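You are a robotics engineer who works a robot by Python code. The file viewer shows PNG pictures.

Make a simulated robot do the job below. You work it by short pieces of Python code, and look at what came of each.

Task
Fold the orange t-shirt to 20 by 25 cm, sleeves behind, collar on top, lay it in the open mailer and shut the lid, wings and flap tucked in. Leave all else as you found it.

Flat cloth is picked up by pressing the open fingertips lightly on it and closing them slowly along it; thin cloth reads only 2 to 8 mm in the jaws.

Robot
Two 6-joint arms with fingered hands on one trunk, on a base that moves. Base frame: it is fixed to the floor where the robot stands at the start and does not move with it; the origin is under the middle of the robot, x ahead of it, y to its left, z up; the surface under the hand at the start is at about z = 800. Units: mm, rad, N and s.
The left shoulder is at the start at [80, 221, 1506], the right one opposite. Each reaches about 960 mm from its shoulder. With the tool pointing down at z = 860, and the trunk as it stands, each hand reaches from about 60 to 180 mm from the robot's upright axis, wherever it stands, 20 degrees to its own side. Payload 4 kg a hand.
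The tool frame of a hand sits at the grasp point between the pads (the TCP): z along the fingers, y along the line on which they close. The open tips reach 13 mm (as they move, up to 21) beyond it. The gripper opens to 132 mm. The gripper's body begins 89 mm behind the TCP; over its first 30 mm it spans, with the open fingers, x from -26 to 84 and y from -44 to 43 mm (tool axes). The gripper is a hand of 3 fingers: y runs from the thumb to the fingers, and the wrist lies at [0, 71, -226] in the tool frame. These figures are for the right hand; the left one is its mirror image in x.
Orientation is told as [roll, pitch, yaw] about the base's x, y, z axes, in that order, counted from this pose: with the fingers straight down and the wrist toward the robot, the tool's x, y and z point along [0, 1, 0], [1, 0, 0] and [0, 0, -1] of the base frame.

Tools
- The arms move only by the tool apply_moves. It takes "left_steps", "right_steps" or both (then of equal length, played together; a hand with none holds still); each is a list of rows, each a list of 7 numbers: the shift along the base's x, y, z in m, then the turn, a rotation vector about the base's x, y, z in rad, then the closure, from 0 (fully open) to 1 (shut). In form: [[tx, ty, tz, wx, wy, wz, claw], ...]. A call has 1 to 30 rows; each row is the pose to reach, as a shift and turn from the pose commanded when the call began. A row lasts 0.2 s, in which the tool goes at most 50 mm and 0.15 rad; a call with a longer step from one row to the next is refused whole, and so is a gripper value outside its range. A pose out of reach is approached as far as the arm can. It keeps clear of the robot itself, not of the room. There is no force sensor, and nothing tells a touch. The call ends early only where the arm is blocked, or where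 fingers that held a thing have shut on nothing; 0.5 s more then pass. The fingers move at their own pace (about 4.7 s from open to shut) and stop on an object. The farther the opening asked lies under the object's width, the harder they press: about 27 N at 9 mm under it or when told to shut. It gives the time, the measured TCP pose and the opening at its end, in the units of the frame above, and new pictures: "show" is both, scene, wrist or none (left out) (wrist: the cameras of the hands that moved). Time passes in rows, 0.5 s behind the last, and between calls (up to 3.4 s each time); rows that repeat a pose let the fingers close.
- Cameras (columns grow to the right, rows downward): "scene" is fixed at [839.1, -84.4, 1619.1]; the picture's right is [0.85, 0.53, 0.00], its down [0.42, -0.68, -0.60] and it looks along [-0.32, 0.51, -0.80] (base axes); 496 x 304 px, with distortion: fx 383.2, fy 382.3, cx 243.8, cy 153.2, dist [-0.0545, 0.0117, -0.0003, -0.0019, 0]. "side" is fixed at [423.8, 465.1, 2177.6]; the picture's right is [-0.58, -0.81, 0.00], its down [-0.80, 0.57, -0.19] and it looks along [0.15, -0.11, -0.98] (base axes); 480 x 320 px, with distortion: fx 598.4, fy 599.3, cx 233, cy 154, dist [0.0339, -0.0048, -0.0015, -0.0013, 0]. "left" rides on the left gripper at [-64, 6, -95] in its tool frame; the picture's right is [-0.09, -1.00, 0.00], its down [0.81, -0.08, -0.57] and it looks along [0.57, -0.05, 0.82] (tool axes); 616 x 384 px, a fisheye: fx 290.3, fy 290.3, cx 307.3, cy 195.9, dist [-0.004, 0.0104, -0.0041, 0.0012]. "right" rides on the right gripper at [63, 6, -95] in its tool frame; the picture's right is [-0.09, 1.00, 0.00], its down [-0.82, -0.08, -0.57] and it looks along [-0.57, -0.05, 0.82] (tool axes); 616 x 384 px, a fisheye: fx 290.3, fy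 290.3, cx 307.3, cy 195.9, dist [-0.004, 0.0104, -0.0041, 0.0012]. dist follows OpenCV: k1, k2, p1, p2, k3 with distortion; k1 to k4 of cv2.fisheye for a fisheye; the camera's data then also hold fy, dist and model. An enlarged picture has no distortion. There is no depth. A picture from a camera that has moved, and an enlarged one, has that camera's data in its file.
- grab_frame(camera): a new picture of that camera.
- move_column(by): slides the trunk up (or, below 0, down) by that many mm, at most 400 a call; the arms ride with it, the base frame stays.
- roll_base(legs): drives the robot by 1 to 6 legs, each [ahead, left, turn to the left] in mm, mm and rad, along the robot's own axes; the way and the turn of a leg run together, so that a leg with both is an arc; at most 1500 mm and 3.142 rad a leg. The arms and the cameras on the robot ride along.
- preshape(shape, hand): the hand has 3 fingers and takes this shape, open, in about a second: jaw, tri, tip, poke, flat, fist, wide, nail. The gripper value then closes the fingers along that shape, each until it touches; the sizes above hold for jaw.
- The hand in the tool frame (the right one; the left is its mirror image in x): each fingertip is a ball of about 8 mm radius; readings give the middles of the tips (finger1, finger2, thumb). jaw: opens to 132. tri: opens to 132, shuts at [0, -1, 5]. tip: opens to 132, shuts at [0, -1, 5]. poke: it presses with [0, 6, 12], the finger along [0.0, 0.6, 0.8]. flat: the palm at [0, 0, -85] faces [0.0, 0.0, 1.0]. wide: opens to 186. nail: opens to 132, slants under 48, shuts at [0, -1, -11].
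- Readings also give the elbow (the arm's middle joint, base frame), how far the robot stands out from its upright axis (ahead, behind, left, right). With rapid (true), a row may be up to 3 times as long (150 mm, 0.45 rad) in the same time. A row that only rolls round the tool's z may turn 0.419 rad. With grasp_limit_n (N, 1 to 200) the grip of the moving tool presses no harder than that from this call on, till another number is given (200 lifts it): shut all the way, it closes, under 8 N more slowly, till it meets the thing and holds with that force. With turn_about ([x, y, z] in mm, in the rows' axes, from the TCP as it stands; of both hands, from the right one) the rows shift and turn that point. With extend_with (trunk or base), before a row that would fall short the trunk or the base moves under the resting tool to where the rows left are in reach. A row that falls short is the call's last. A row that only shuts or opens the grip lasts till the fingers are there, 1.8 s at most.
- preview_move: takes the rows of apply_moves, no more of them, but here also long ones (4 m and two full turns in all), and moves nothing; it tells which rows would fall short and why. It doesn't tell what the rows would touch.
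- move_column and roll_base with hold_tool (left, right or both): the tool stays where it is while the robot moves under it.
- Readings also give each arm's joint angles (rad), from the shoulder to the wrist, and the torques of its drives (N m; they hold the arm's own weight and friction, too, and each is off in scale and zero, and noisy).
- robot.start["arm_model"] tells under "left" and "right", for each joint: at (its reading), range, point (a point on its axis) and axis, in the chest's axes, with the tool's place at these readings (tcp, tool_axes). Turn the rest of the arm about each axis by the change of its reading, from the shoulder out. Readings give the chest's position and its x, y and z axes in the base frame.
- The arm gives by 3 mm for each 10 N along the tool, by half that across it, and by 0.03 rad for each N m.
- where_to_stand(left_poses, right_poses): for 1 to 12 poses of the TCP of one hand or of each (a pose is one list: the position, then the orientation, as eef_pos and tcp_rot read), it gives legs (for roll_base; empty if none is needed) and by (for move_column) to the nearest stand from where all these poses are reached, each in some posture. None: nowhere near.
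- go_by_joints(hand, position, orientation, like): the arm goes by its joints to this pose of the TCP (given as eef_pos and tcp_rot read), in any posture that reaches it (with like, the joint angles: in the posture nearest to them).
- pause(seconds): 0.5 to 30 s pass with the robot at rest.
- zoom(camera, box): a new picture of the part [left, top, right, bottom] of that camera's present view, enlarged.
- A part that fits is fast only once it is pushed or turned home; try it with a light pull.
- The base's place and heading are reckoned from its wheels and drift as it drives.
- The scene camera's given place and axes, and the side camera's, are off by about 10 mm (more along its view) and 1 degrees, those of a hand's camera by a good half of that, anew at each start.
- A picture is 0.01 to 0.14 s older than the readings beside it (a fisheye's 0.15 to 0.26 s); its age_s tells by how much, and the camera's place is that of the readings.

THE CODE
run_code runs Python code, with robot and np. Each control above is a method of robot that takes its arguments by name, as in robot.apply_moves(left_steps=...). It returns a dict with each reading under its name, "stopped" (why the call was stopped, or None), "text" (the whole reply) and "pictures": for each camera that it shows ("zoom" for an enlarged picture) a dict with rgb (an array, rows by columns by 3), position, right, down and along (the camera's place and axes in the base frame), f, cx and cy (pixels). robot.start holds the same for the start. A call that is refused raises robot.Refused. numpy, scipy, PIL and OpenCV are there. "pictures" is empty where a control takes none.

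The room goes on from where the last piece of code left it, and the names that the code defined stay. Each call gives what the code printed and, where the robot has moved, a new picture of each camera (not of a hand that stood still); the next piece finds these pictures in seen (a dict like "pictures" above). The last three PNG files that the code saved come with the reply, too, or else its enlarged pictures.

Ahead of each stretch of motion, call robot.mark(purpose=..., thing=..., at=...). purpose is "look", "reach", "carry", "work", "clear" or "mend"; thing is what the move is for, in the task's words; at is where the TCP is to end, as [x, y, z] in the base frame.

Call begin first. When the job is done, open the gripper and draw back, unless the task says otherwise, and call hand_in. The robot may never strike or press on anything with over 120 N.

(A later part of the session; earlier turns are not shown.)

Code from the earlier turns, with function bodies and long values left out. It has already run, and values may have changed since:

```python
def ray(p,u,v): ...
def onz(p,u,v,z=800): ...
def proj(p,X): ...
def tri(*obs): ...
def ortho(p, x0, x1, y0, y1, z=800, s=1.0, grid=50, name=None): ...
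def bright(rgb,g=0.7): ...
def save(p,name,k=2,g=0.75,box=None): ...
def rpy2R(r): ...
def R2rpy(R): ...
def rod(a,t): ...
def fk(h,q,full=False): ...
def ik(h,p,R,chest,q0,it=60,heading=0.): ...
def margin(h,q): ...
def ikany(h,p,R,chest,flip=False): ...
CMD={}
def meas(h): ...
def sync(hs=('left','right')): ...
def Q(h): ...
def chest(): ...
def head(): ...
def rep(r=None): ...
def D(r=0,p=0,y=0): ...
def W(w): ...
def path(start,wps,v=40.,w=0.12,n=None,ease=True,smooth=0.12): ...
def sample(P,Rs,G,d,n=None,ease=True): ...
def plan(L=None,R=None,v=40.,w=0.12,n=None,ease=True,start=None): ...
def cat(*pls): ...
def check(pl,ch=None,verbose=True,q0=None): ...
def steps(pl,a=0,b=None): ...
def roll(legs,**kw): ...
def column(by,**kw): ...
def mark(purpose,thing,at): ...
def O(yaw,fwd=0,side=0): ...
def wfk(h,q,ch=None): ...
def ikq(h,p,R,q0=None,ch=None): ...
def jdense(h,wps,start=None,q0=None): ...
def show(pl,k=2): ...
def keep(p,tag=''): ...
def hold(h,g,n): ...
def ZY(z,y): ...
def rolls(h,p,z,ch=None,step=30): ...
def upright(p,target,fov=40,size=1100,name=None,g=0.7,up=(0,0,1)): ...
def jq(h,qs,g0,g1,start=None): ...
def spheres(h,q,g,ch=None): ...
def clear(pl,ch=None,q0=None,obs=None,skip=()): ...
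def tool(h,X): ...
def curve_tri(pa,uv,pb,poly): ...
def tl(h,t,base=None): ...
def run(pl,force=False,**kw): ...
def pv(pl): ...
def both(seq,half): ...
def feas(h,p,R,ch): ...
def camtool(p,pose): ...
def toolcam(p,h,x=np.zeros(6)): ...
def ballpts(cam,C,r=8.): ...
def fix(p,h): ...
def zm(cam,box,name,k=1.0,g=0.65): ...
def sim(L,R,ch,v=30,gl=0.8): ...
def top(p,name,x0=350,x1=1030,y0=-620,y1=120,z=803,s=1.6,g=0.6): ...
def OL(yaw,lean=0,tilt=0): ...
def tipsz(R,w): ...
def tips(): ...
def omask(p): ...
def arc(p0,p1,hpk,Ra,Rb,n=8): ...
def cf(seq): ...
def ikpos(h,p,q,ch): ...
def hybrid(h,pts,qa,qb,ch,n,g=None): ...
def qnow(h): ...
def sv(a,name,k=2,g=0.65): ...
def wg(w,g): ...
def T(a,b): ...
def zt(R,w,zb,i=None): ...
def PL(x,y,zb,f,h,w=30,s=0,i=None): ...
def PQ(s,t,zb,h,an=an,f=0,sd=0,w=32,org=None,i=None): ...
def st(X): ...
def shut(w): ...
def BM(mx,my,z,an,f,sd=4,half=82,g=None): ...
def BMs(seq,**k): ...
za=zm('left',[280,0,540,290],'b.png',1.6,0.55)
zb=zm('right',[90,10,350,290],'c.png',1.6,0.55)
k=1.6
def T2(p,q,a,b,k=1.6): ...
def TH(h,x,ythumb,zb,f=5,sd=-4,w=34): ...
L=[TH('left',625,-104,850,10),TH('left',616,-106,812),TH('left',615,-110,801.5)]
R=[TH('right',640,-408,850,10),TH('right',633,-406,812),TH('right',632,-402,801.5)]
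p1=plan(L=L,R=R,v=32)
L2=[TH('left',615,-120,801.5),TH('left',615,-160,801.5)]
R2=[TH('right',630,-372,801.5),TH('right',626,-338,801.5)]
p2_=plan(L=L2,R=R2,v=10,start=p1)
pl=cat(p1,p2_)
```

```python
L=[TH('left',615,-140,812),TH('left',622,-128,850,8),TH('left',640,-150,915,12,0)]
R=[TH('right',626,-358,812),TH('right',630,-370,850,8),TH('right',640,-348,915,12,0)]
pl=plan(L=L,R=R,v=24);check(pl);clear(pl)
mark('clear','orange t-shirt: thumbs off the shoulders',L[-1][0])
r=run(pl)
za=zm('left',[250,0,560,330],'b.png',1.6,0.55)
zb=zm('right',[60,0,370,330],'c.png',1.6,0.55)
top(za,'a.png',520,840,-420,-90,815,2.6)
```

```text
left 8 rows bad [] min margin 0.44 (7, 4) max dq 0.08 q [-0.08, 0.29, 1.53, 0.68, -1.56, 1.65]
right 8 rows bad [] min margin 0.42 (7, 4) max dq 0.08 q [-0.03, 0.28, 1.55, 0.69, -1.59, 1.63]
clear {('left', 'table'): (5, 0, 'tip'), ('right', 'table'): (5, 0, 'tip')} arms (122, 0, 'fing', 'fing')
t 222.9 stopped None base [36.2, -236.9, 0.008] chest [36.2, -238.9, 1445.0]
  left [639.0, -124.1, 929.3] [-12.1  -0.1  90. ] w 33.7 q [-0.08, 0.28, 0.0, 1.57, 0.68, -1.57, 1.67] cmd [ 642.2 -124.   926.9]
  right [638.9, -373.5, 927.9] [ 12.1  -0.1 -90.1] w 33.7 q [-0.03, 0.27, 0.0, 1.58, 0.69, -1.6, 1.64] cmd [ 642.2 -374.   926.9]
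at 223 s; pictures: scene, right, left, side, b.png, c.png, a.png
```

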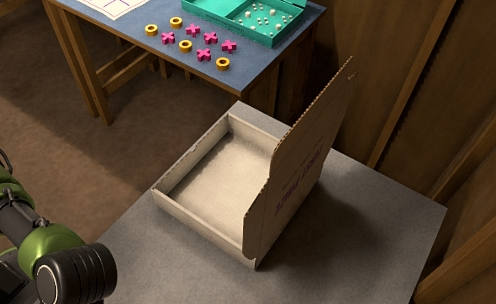

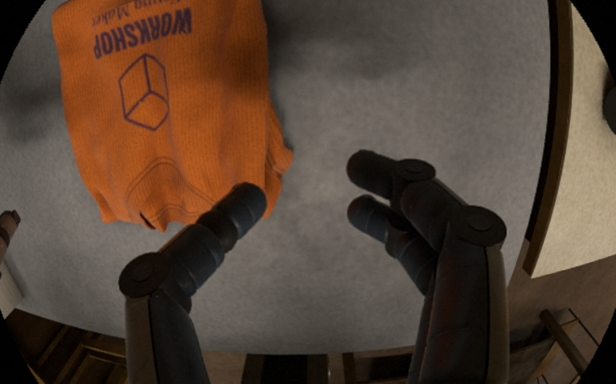

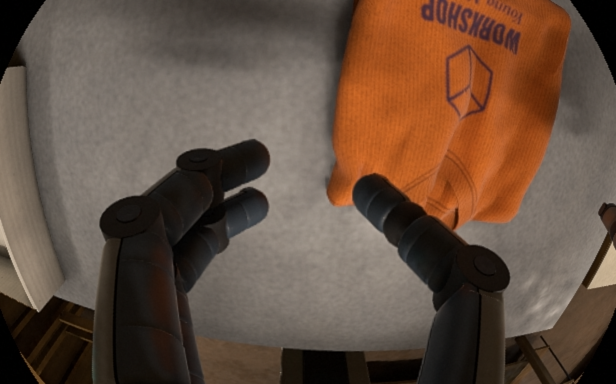

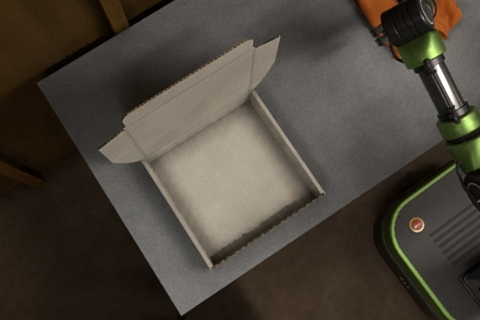

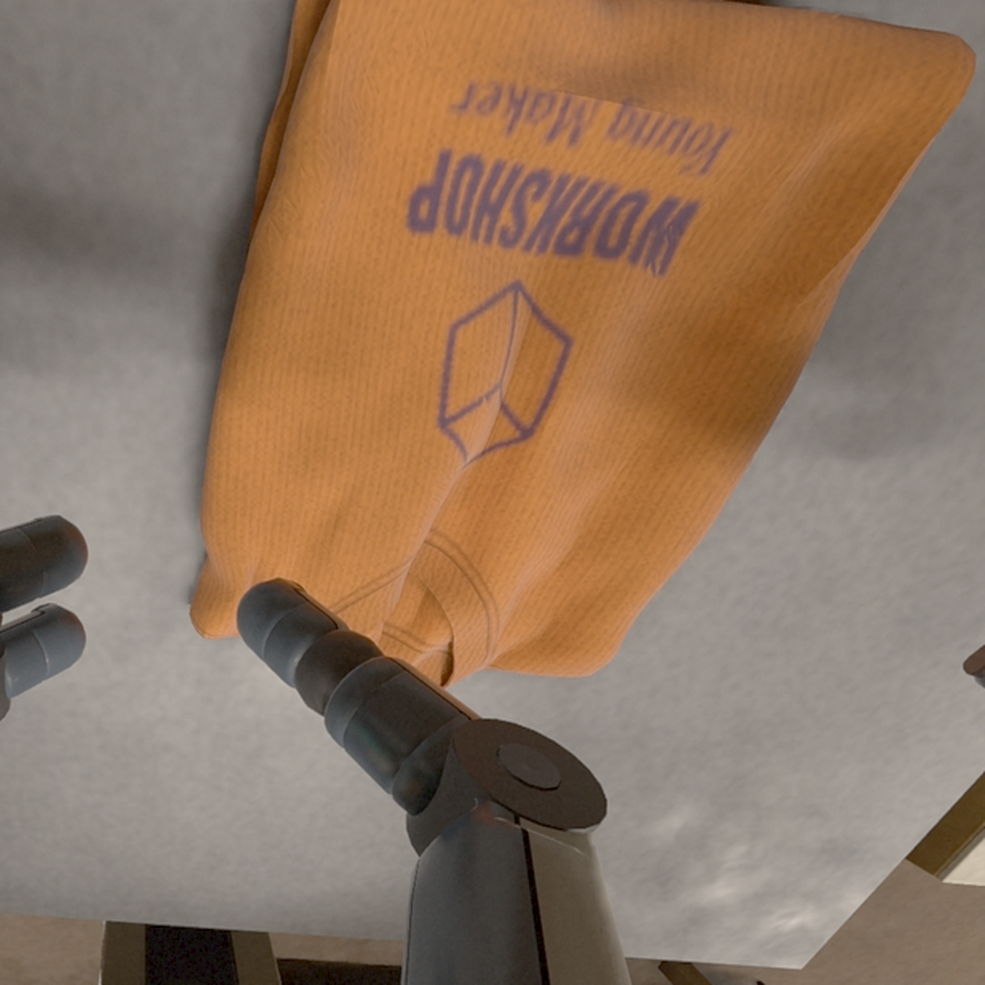

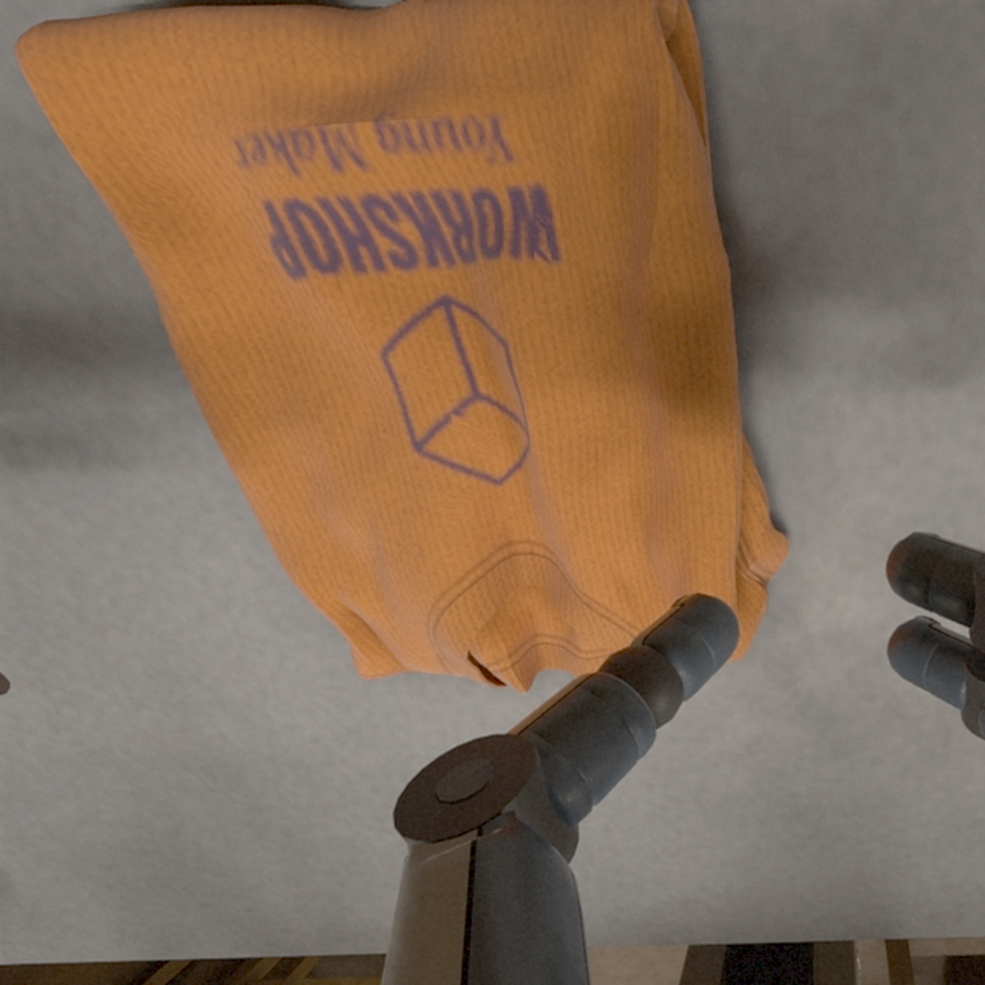

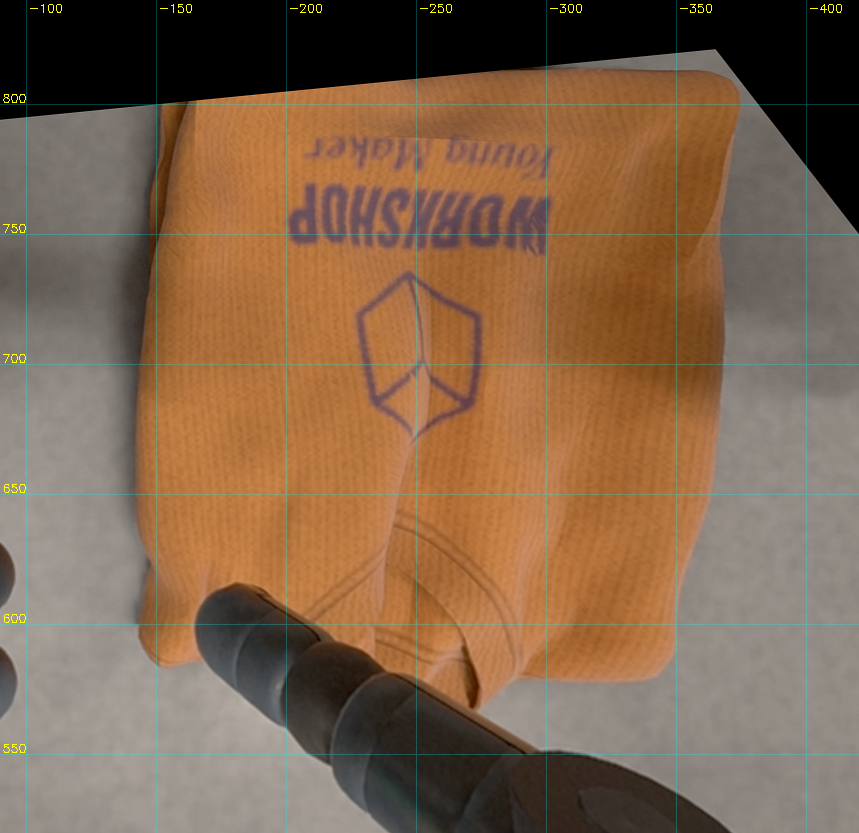

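```python
k=1.6
for nm,a,b in (('apex',(517,283),(447,297)),('cubeB',(468,462),(500,484)),('neck',(427,532),(520,543)),('shL',(200,635),(358,677)),('shR',(597,672),(738,660))):
    print(nm,T2(za,zb,a,b))
for (uu,vv) in ((200,635),(191,605),(207,560),(201,510),(218,390),(250,240),(270,130)): print('L',[np.round(onz(za,uu/k,vv/k,z)[:2]).tolist() for z in (806,820)])
for (uu,vv) in ((523,692),(738,660),(765,600),(790,545),(770,520),(743,430),(730,280),(705,130)): print('R',[np.round(onz(zb,uu/k,vv/k,z)[:2]).tolist() for z in (806,820)])
top(zb,'c.png',520,840,-420,-90,815,2.6)
```

```text
apex ([733.9, -246.7, 815.2], [0.9, 0.9])
cubeB ([669.4, -247.3, 819.3], [3.0, 3.0])
neck ([640.8, -243.4, 811.8], [0.7, 0.7])
shL ([585.2, -149.3, 817.7], [0.9, 0.9])
shR ([585.0, -333.9, 826.8], [2.2, 2.2])
L [[581.0, -151.0], [587.0, -149.0]]
L [[596.0, -145.0], [602.0, -143.0]]
L [[619.0, -149.0], [623.0, -147.0]]
L [[641.0, -144.0], [644.0, -142.0]]
L [[690.0, -145.0], [689.0, -143.0]]
L [[741.0, -149.0], [737.0, -147.0]]
L [[772.0, -151.0], [767.0, -149.0]]
R [[563.0, -218.0], [571.0, -227.0]]
R [[572.0, -329.0], [579.0, -332.0]]
R [[602.0, -346.0], [607.0, -348.0]]
R [[627.0, -361.0], [631.0, -362.0]]
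R [[639.0, -353.0], [642.0, -355.0]]
R [[677.0, -347.0], [678.0, -349.0]]
R [[730.0, -350.0], [728.0, -351.0]]
R [[774.0, -348.0], [769.0, -350.0]]
at 223 s; pictures: c.png
```

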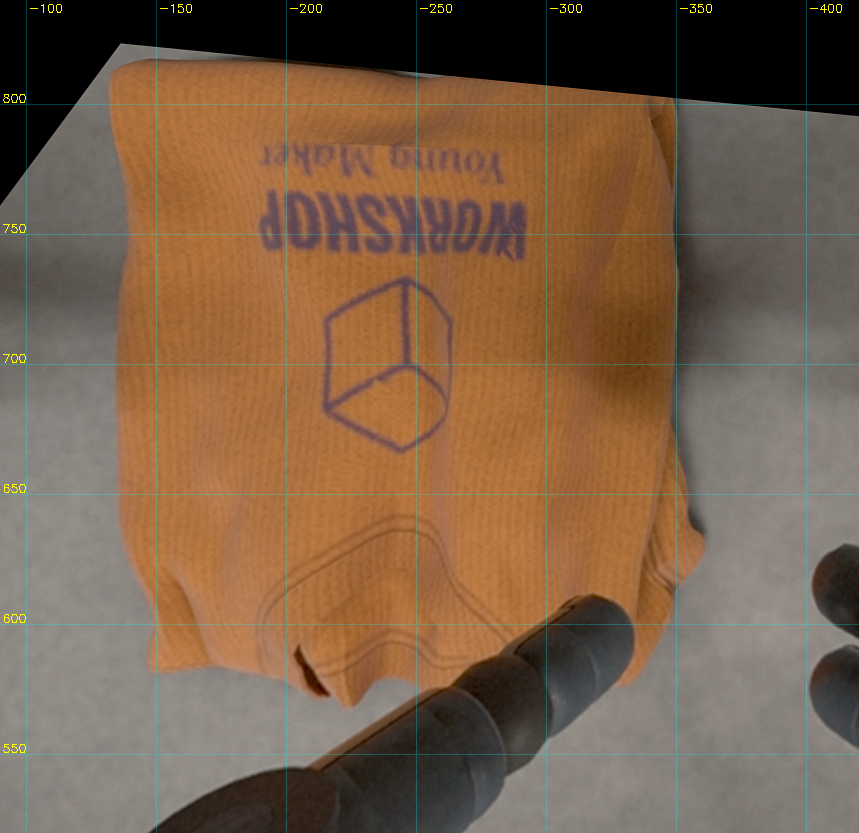

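```python
S1=zm('side',[85,25,340,280],'a.png',2.2,0.8)
S2=zm('scene',[140,45,370,280],'b.png',2.2,0.7)
S3=zm('left',[0,0,616,384],'c.png',1.6,0.7)
print(S1['rgb'].shape,S2['rgb'].shape)
```

```text
(320, 480, 3) (305, 496, 3)
at 223 s; pictures: a.png, b.png, c.png
```

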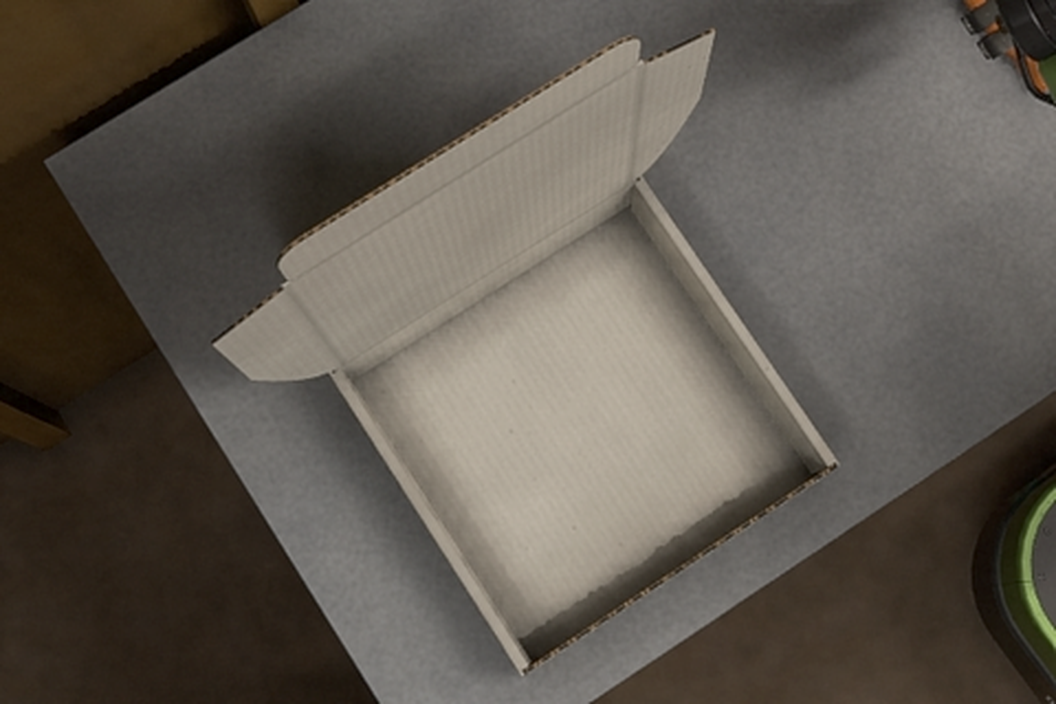

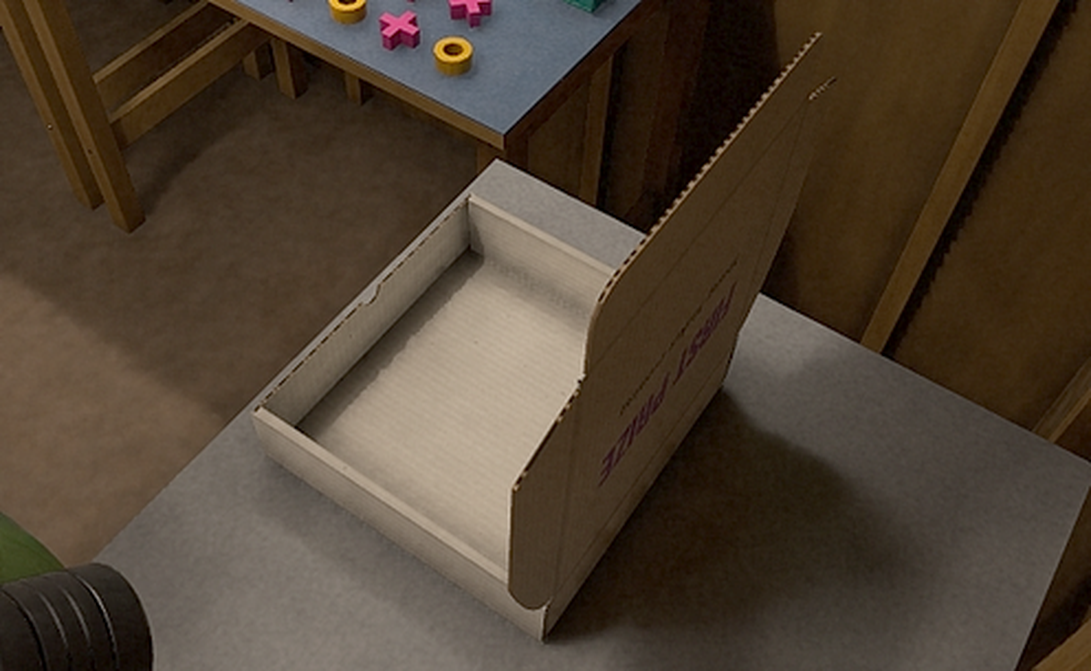

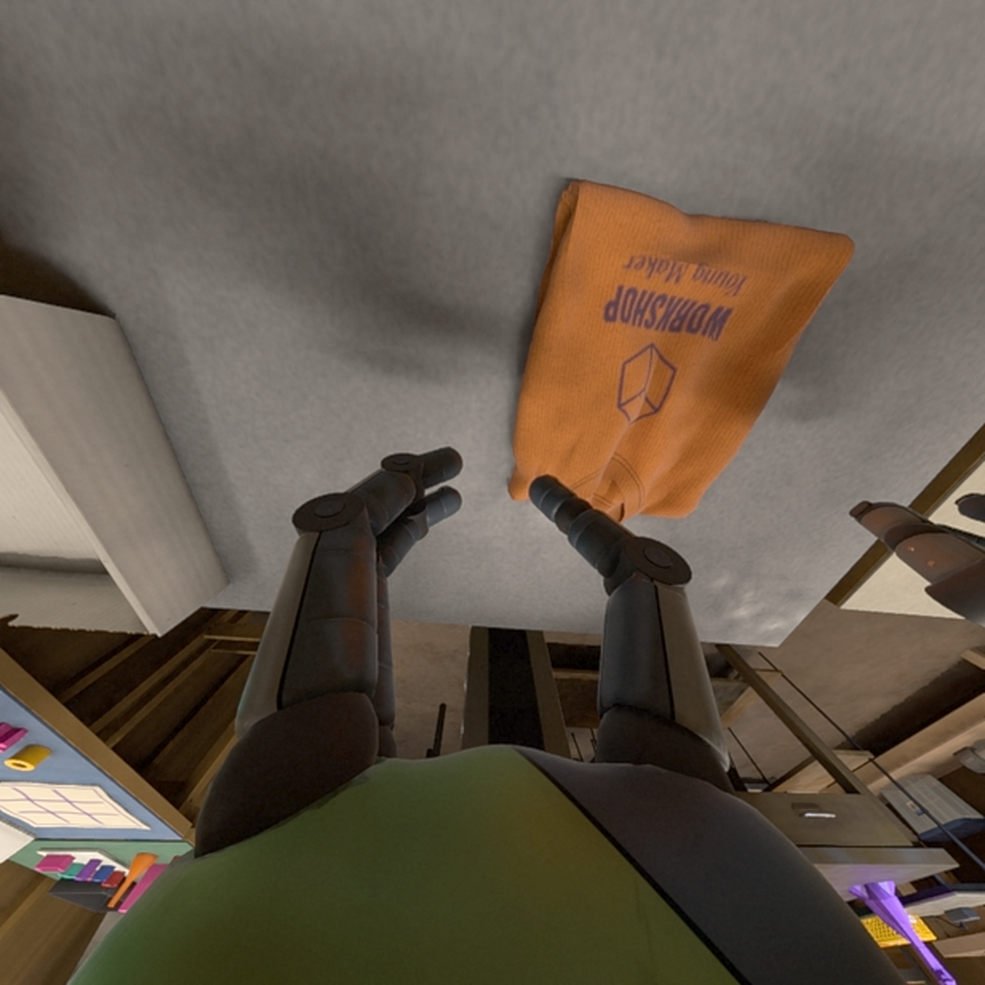

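```python
k=2.2
pts=dict(FR_top=((838,466),(254,409)),FL_top=((524,675),(470,196)),FR_in_floor=((812,473),(298,429)),FL_in_floor=((521,640),(471,250)),
 lidR=((641,60),(583,377)),wingR_tip=((714,30),(514,488)),wingL_tip=((213,343),(836,77)),flapR=((628,38),(600,300)),flapL=((279,260),(821,33)),hingeR=((640,178),(548,605)),notch=((635,598),(372,293)))
for n,(a,b) in pts.items(): print(n,T2(S1,S2,a,b,k))
for n,a in dict(FR=(838,466),FL=(524,675),BR=(644,176),BL=(333,372)).items(): print(n,np.round(onz(S1,a[0]/k,a[1]/k,875),1))
print('left cam bottom corners',onz(S3,115/1.6,318/1.6,802.5),onz(S3,229/1.6,583/1.6,802.5))
print('scene bottom corners',onz(S2,543/k,641/k,802.5),onz(S2,265/k,453/k,802.5),onz(S2,724/k,388/k,802.5))
```

```text
FR_top ([430.6, 199.7, 879.3], [11.8, 11.8])
FL_top ([441.5, 496.0, 864.6], [11.6, 11.6])
FR_in_floor ([443.6, 216.6, 833.6], [4.9, 4.9])
FL_in_floor ([461.0, 478.7, 816.3], [19.0, 19.0])
lidR ([714.5, 200.8, 1152.4], [9.4, 9.4])
wingR_tip ([711.0, 140.5, 1124.9], [10.2, 10.2])
wingL_tip ([729.1, 534.7, 1115.2], [9.3, 9.3])
flapR ([714.8, 212.3, 1205.6], [10.0, 10.0])
flapL ([725.0, 468.3, 1196.8], [9.1, 9.1])
hingeR ([712.8, 188.0, 869.8], [12.1, 12.1])
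notch ([429.1, 378.3, 838.4], [27.2, 27.2])
FR [438.9 207.5 875. ]
FL [450.5 502.8 875. ]
BR [721.  192.4 875. ]
BL [733.5 490.1 875. ]
left cam bottom corners [713.8 193.6 802.5] [428.7 201.3 802.5]
scene bottom corners [702.5 177.8 802.5] [415.  191.5 802.5] [721.  461.5 802.5]
at 223 s; pictures: none, as the robot has not moved
```

```python
def TG(h,x,ythumb,zthumb,f,sd,w,g=None,tz=4):
    R=O(90,f,-sd) if h=='left' else O(-90,f,sd)
    t=R@np.array([0,-w/2-9,tz])
    return ([x-t[0]+3,ythumb-t[1],zthumb+8-t[2]],R,W(w) if g is None else g)
L=[TG('left',645,-208,850,14,8,61)];R=[TG('right',645,-292,850,14,7.5,66)]
pl=plan(L=L,R=R,n=7);check(pl);clear(pl)
mark('reach','orange t-shirt: both side edges at the collar end',L[-1][0])
r=run(pl);tips()
pa=zm('left',[0,0,616,384],'b.png',1.6)
pb=zm('right',[0,0,616,384],'c.png',1.6)
```

```text
left 7 rows bad [] min margin 0.46 (0, 4) max dq 0.05 q [-0.11, 0.28, 1.3, 0.84, -1.32, 1.49]
right 7 rows bad [] min margin 0.43 (0, 4) max dq 0.05 q [-0.05, 0.27, 1.33, 0.83, -1.36, 1.47]
clear {('left', 'table'): (35, 6, 'tip'), ('right', 'table'): (35, 6, 'tip')} arms (43, 6, 'fing', 'fing')
t 224.8 stopped None base [36.2, -236.9, 0.008] chest [36.0, -239.0, 1445.1]
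  left [643.9, -168.5, 858.9] [-14.2   7.9  89.8] w 60.4 q [-0.11, 0.26, 0.0, 1.34, 0.83, -1.33, 1.51] cmd [ 647.  -168.3  856.3]
  right [643.7, -333.8, 857.5] [ 14.3   7.5 -89.8] w 65.3 q [-0.05, 0.25, 0.0, 1.36, 0.83, -1.36, 1.47] cmd [ 647.  -334.1  856.4]
left [[-12.0, 38.5, 5.6], [12.3, 37.7, 4.9], [0.3, -38.3, 4.0]] bottoms [843.1 838.  852.3] tau [0.62, 13.76, 1.44, 7.57, 0.64, 0.26, -0.08]
right [[12.2, 40.6, 5.6], [-11.9, 40.9, 6.3], [0.2, -42.1, 3.9]] bottoms [841.8 835.2 851.3] tau [0.2, 14.77, 0.57, 8.41, 0.77, 0.09, -0.11]
at 225 s; pictures: scene, right, left, side, b.png, c.png
```

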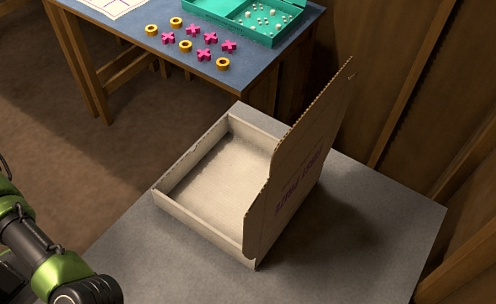

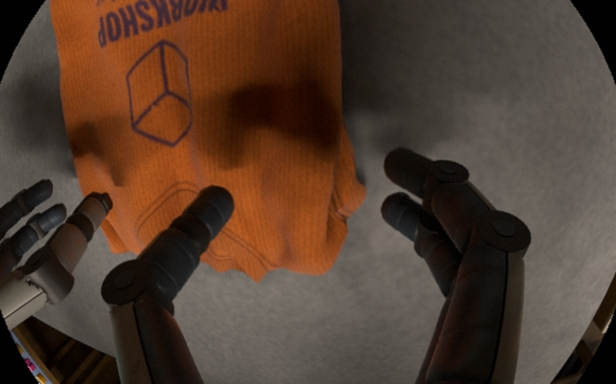

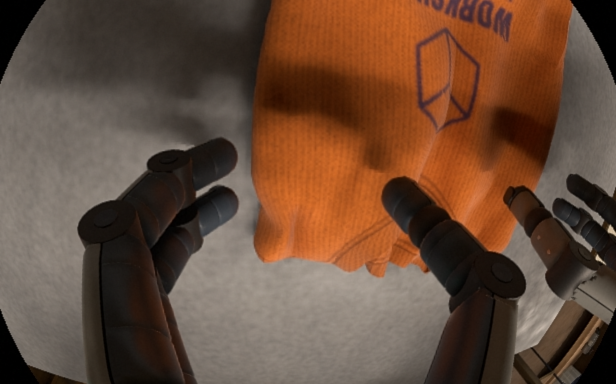

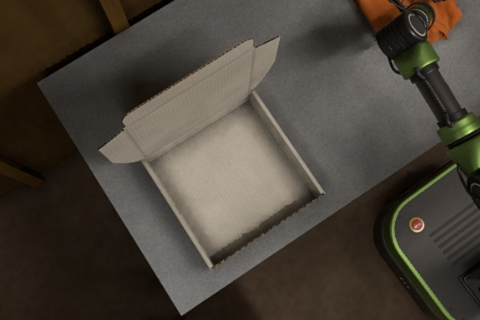

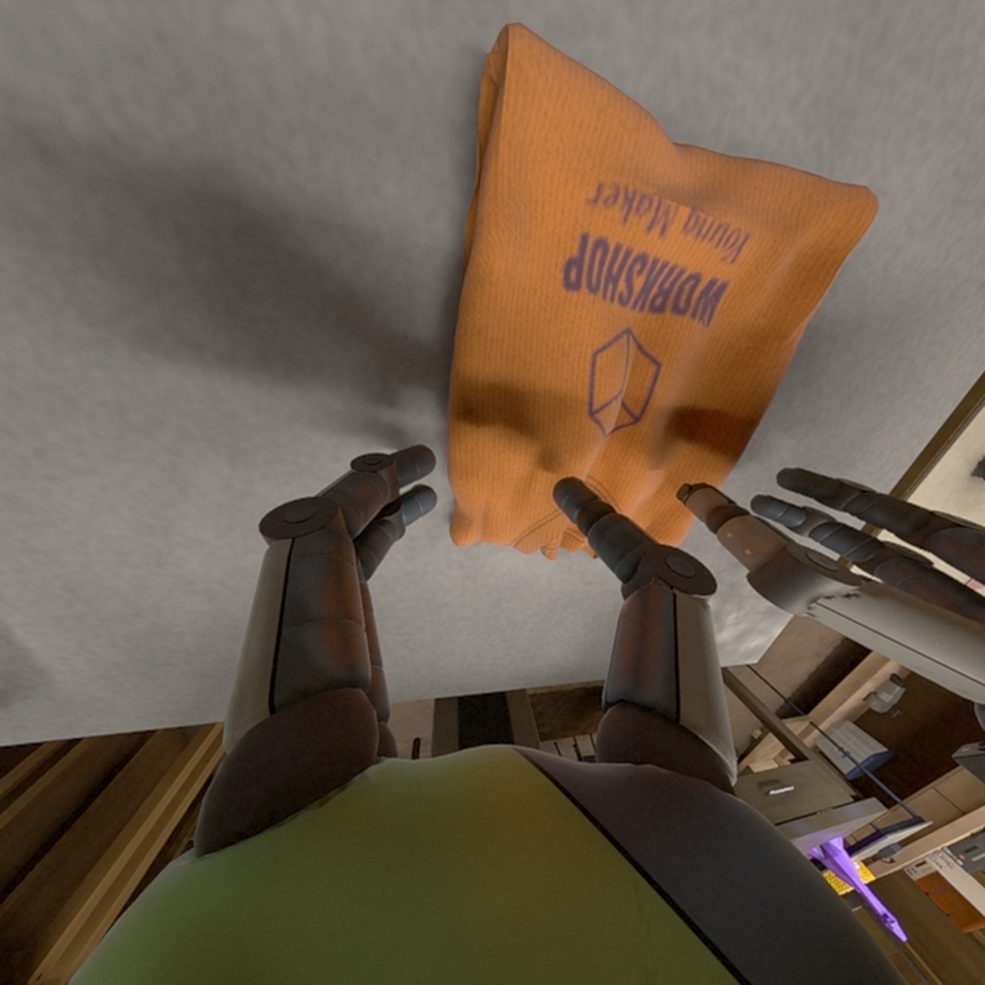

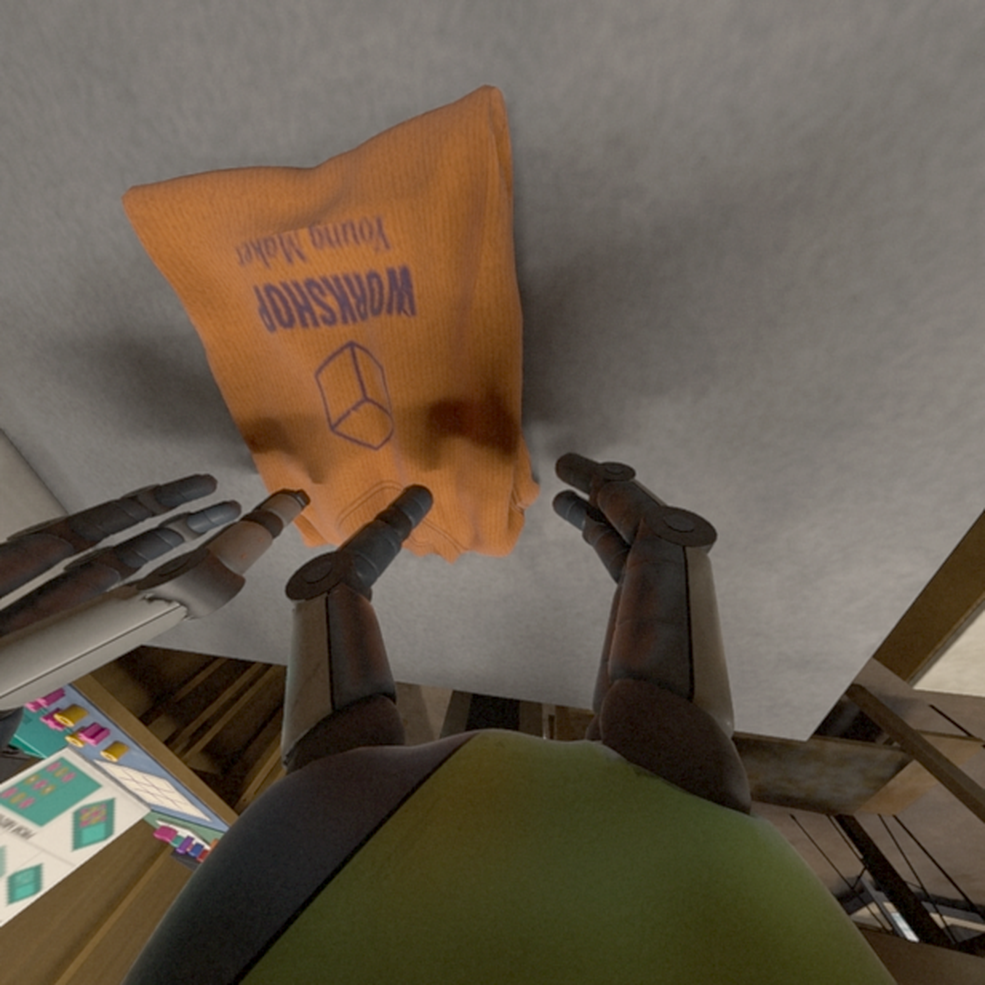

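```python
def closing(h,yt,w0,zt_,ws,x=645,f=10):
    out=[]
    for w in ws:
        ww=max(w,14);sd=np.degrees(np.arcsin((zt_-801.2-3.3)/(ww+17)))
        out.append(TG(h,x,yt,zt_,f,sd,ww,g=W(w) if w>0 else 1.0))
    return out
n=11
wl=list(np.linspace(61,14,n))+[8,2,0,0];wr=list(np.linspace(66,14,n))+[8,2,0,0]
CL=closing('left',-208,61,814.5,wl);CR=closing('right',-292,66,815.5,wr)
p1=plan(L=[CL[0]],R=[CR[0]],n=4)
p2_={'left':[(np.array(p,float),R_,g) for p,R_,g in CL[1:]],'right':[(np.array(p,float),R_,g) for p,R_,g in CR[1:]]}
pl=cat(p1,p2_);check(pl);clear(pl)
print([np.round(c[0]).tolist() for c in CL[::3]],[np.round(c[0]).tolist() for c in CR[::3]])
mark('reach','orange t-shirt: grip the collar end with the hem',CL[-1][0])
r=run(pl);tips()
pa=zm('left',[0,0,616,384],'b.png',1.6)
pb=zm('right',[0,0,616,384],'c.png',1.6)
```

```text
left 18 rows bad [] min margin 0.69 (0, 4) max dq 0.09 q [-0.08, 0.36, 1.02, 1.07, -1.29, 1.33]
right 18 rows bad [] min margin 0.65 (0, 4) max dq 0.07 q [-0.01, 0.35, 1.03, 1.1, -1.33, 1.29]
clear {('left', 'table'): (1, 3, 'tip'), ('right', 'table'): (1, 3, 'tip')} arms (34, 11, 'fing', 'fing')
[[647.0, -168.0, 821.0], [647.0, -175.0, 821.0], [647.0, -182.0, 821.0], [647.0, -189.0, 821.0], [647.0, -192.0, 821.0]] [[647.0, -334.0, 822.0], [647.0, -326.0, 822.0], [647.0, -319.0, 822.0], [647.0, -311.0, 822.0], [647.0, -308.0, 822.0]]
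t 229.6 stopped None base [36.2, -236.9, 0.008] chest [36.1, -238.9, 1445.1]
  left [644.7, -191.3, 823.1] [-10.   18.5  89.9] w 13.2 q [-0.08, 0.34, 0.0, 1.07, 1.06, -1.3, 1.35] cmd [ 647.3 -191.6  821.1]
  right [644.2, -307.9, 822.7] [ 10.2  20.6 -89.8] w 15.5 q [-0.01, 0.33, 0.0, 1.07, 1.09, -1.34, 1.31] cmd [ 647.3 -308.4  821.5]
left [[-12.0, 10.1, 3.3], [11.6, 8.9, 3.1], [0.2, -10.4, 0.8]] bottoms [810.8 807.5 817.6] tau [-0.73, 14.94, 1.41, 6.3, 0.89, 0.0, -0.07]
right [[12.0, 10.3, 1.9], [-11.9, 11.1, 3.1], [0.1, -10.8, 1.4]] bottoms [811.3 806.  817.2] tau [-0.91, 15.09, 0.7, 7.6, 0.79, -0.12, 0.01]
at 230 s; pictures: scene, right, left, side, b.png, c.png
```

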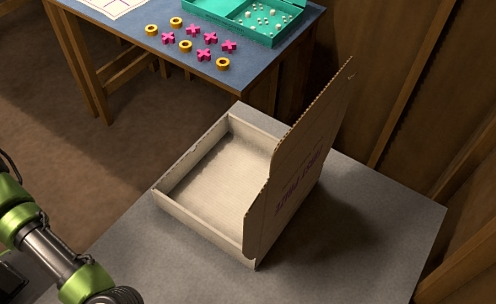

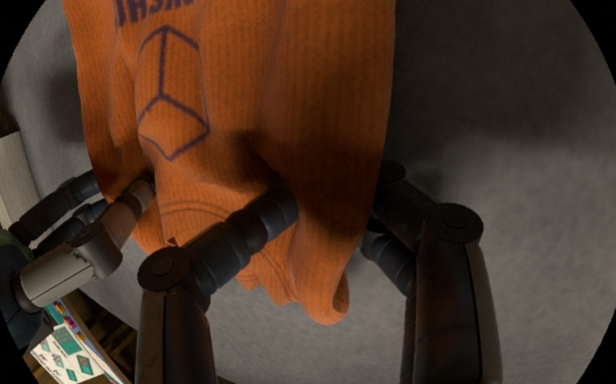

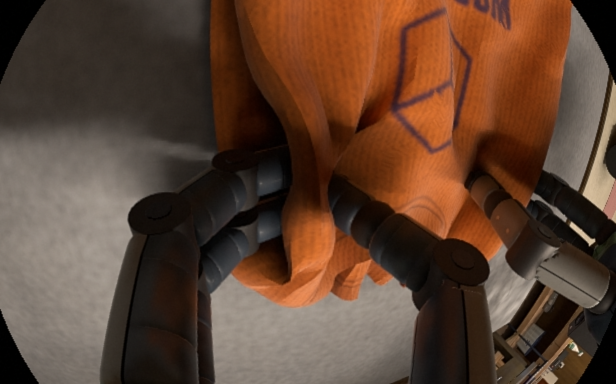

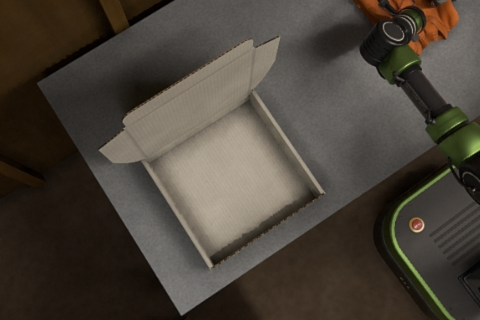

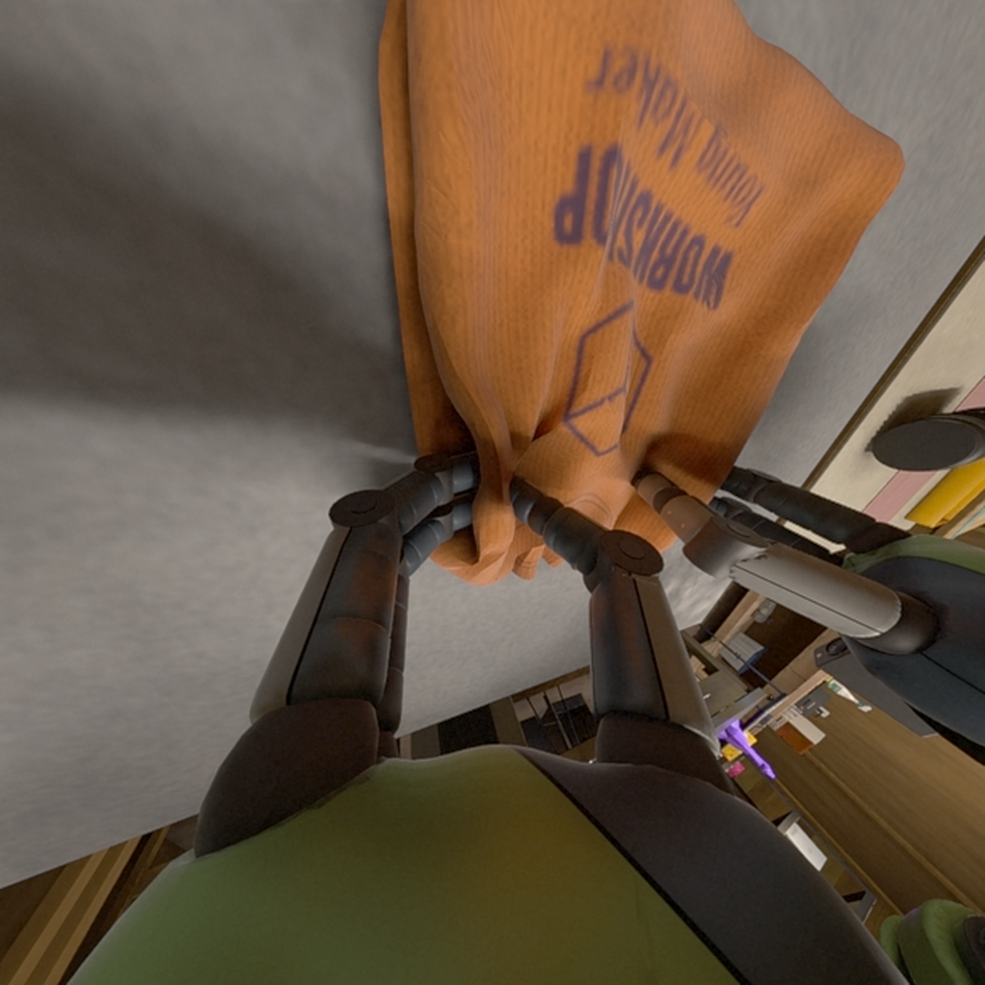

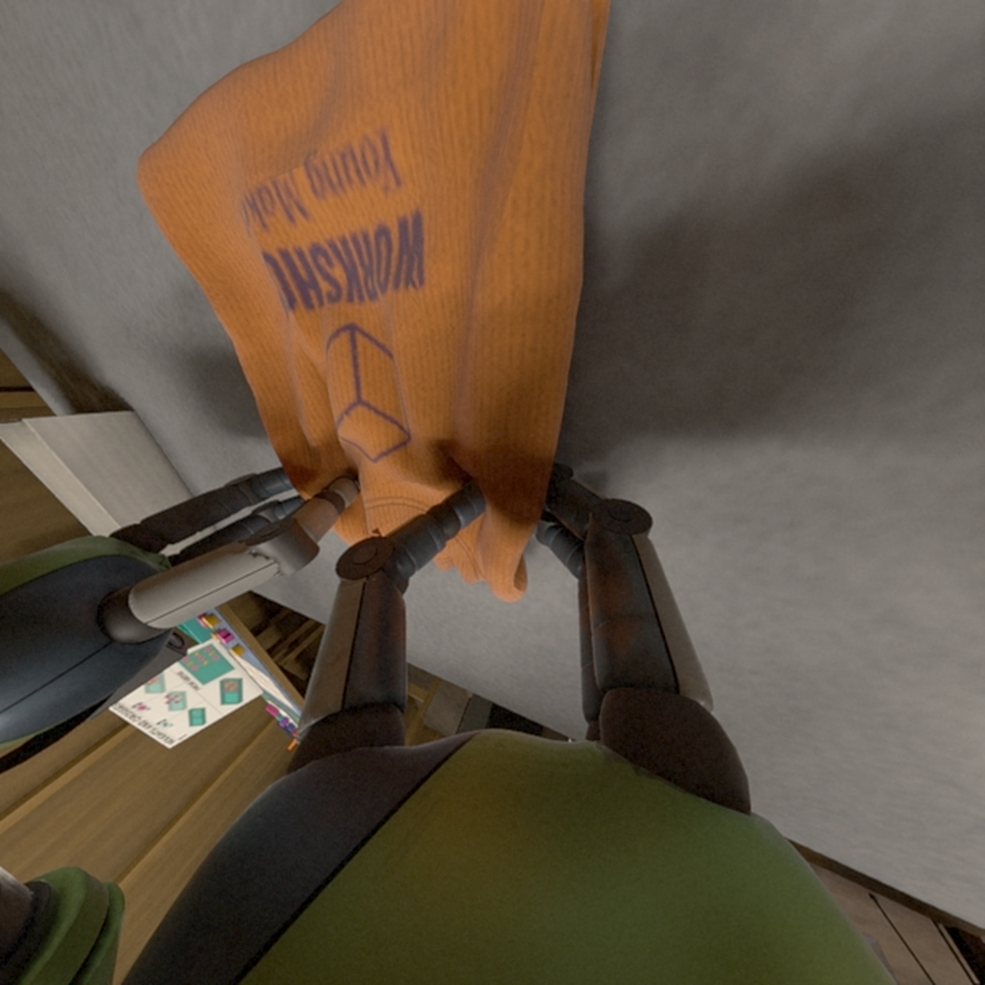

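```python
k=1.6
for (uu,vv) in ((380,50),(390,230),(405,380),(417,450),(432,560),(470,583)): print('L',[np.round(onz(pa,uu/k,vv/k,z)[:2]).tolist() for z in (806,820)])
for (uu,vv) in ((610,10),(585,200),(575,330),(555,460),(527,580)): print('R',[np.round(onz(pb,uu/k,vv/k,z)[:2]).tolist() for z in (806,820,835)])
za=zm('left',[180,60,380,320],'b.png',1.5,0.45)
zb=zm('right',[250,60,450,340],'c.png',1.5,0.45)
ps=zm('side',[350,0,480,80],'a.png',2.0,0.5)
```

```text
L [[773.0, -150.0], [764.0, -150.0]]
L [[738.0, -150.0], [733.0, -150.0]]
L [[693.0, -151.0], [693.0, -151.0]]
L [[663.0, -155.0], [666.0, -154.0]]
L [[593.0, -160.0], [606.0, -159.0]]
L [[567.0, -186.0], [583.0, -181.0]]
R [[784.0, -349.0], [774.0, -350.0], [762.0, -350.0]]
R [[750.0, -346.0], [744.0, -347.0], [737.0, -348.0]]
R [[715.0, -345.0], [712.0, -346.0], [710.0, -347.0]]
R [[661.0, -338.0], [665.0, -340.0], [670.0, -342.0]]
R [[574.0, -322.0], [589.0, -325.0], [605.0, -330.0]]
at 230 s; pictures: b.png, c.png, a.png
```

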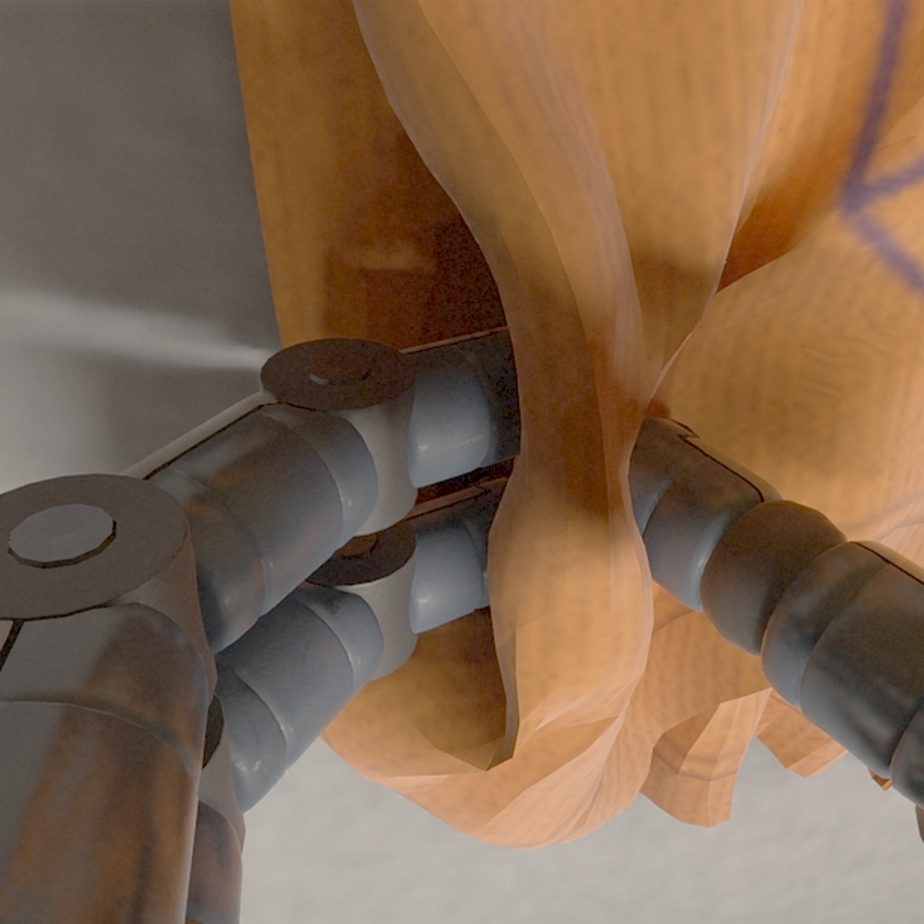

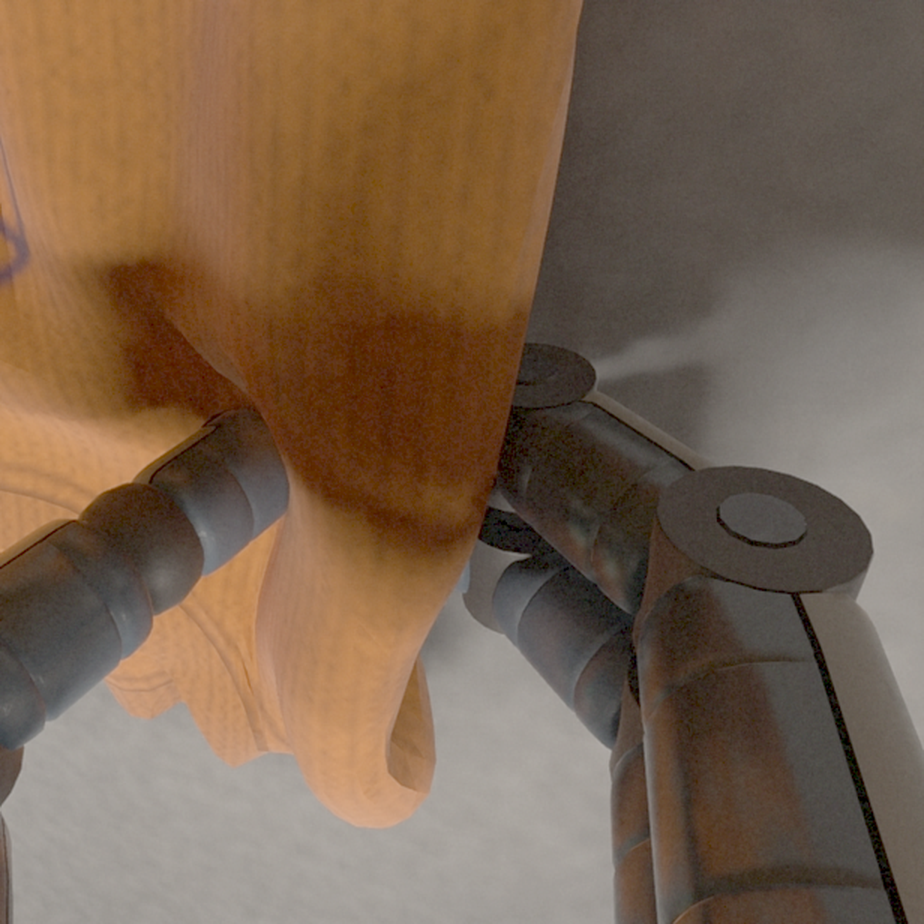

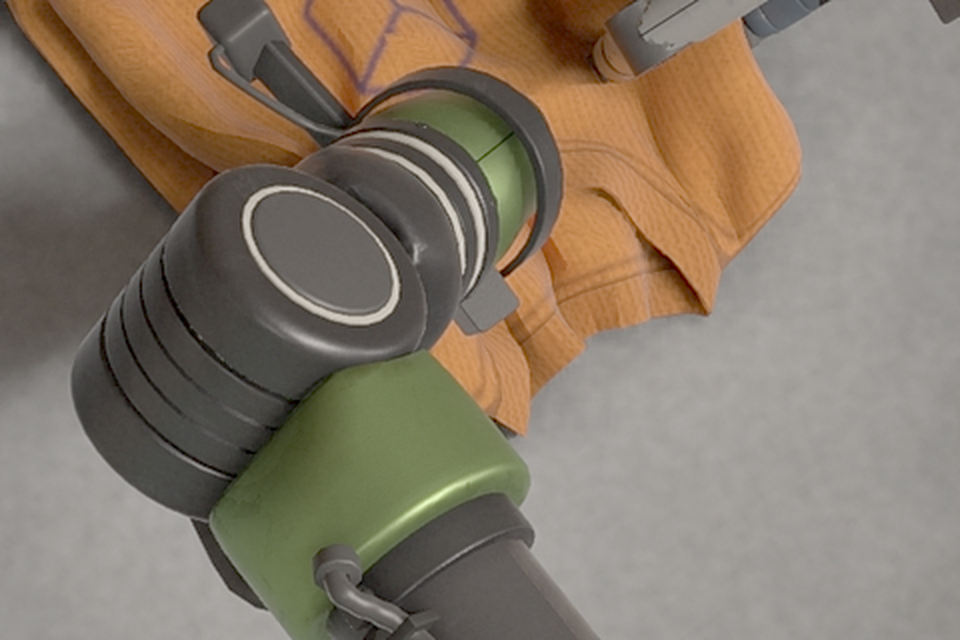

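```python
def sh(h,d,df=0,g=None):
    p,R=CMD[h];return (np.array(p)+d,rod([0,1,0],-np.radians(df))@R,g)
pl=plan(L=[sh('left',[8,0,55],3)],R=[sh('right',[8,0,55],3)],v=16)
check(pl);clear(pl)
mark('carry','orange t-shirt: lift it by the collar end',pl['left'][-1][0])
r=run(pl);tips()
za=zm('left',[150,40,450,384],'b.png',1.5,0.45)
zb=zm('right',[170,40,470,384],'c.png',1.5,0.45)
ps=zm('side',[350,0,480,80],'a.png',2.0,0.5)
```

```text
left 6 rows bad [] min margin 0.66 (5, 4) max dq 0.05 q [-0.08, 0.32, 1.24, 1.04, -1.35, 1.44]
right 6 rows bad [] min margin 0.62 (5, 4) max dq 0.05 q [-0.01, 0.31, 1.25, 1.07, -1.39, 1.41]
clear {('left', 'table'): (8, 0, 'tip'), ('right', 'table'): (9, 0, 'tip')} arms (43, 5, 'fing', 'fing')
t 231.5 stopped None base [36.2, -236.9, 0.008] chest [36.4, -239.0, 1445.1]
  left [652.9, -191.7, 877.7] [-13.2  18.6  88.9] w 13.2 q [-0.08, 0.3, 0.0, 1.28, 1.03, -1.35, 1.46] cmd [ 655.3 -191.6  876.1]
  right [652.6, -307.8, 877.7] [ 13.3  20.7 -88.7] w 15.2 q [-0.01, 0.3, 0.0, 1.27, 1.07, -1.4, 1.41] cmd [ 655.3 -308.4  876.5]
left [[-12.0, 10.1, 3.3], [11.6, 8.9, 3.1], [0.2, -10.4, 0.8]] bottoms [866.  861.5 872.2] tau [-0.15, 13.95, 1.38, 7.5, 0.75, 0.15, -0.05]
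right [[12.0, 10.3, 1.9], [-11.9, 11.1, 3.1], [0.1, -10.8, 1.4]] bottoms [866.9 860.4 872.3] tau [0.03, 15.56, 0.17, 7.87, 0.93, 0.04, -0.08]
at 232 s; pictures: scene, right, left, side, b.png, c.png, a.png
```

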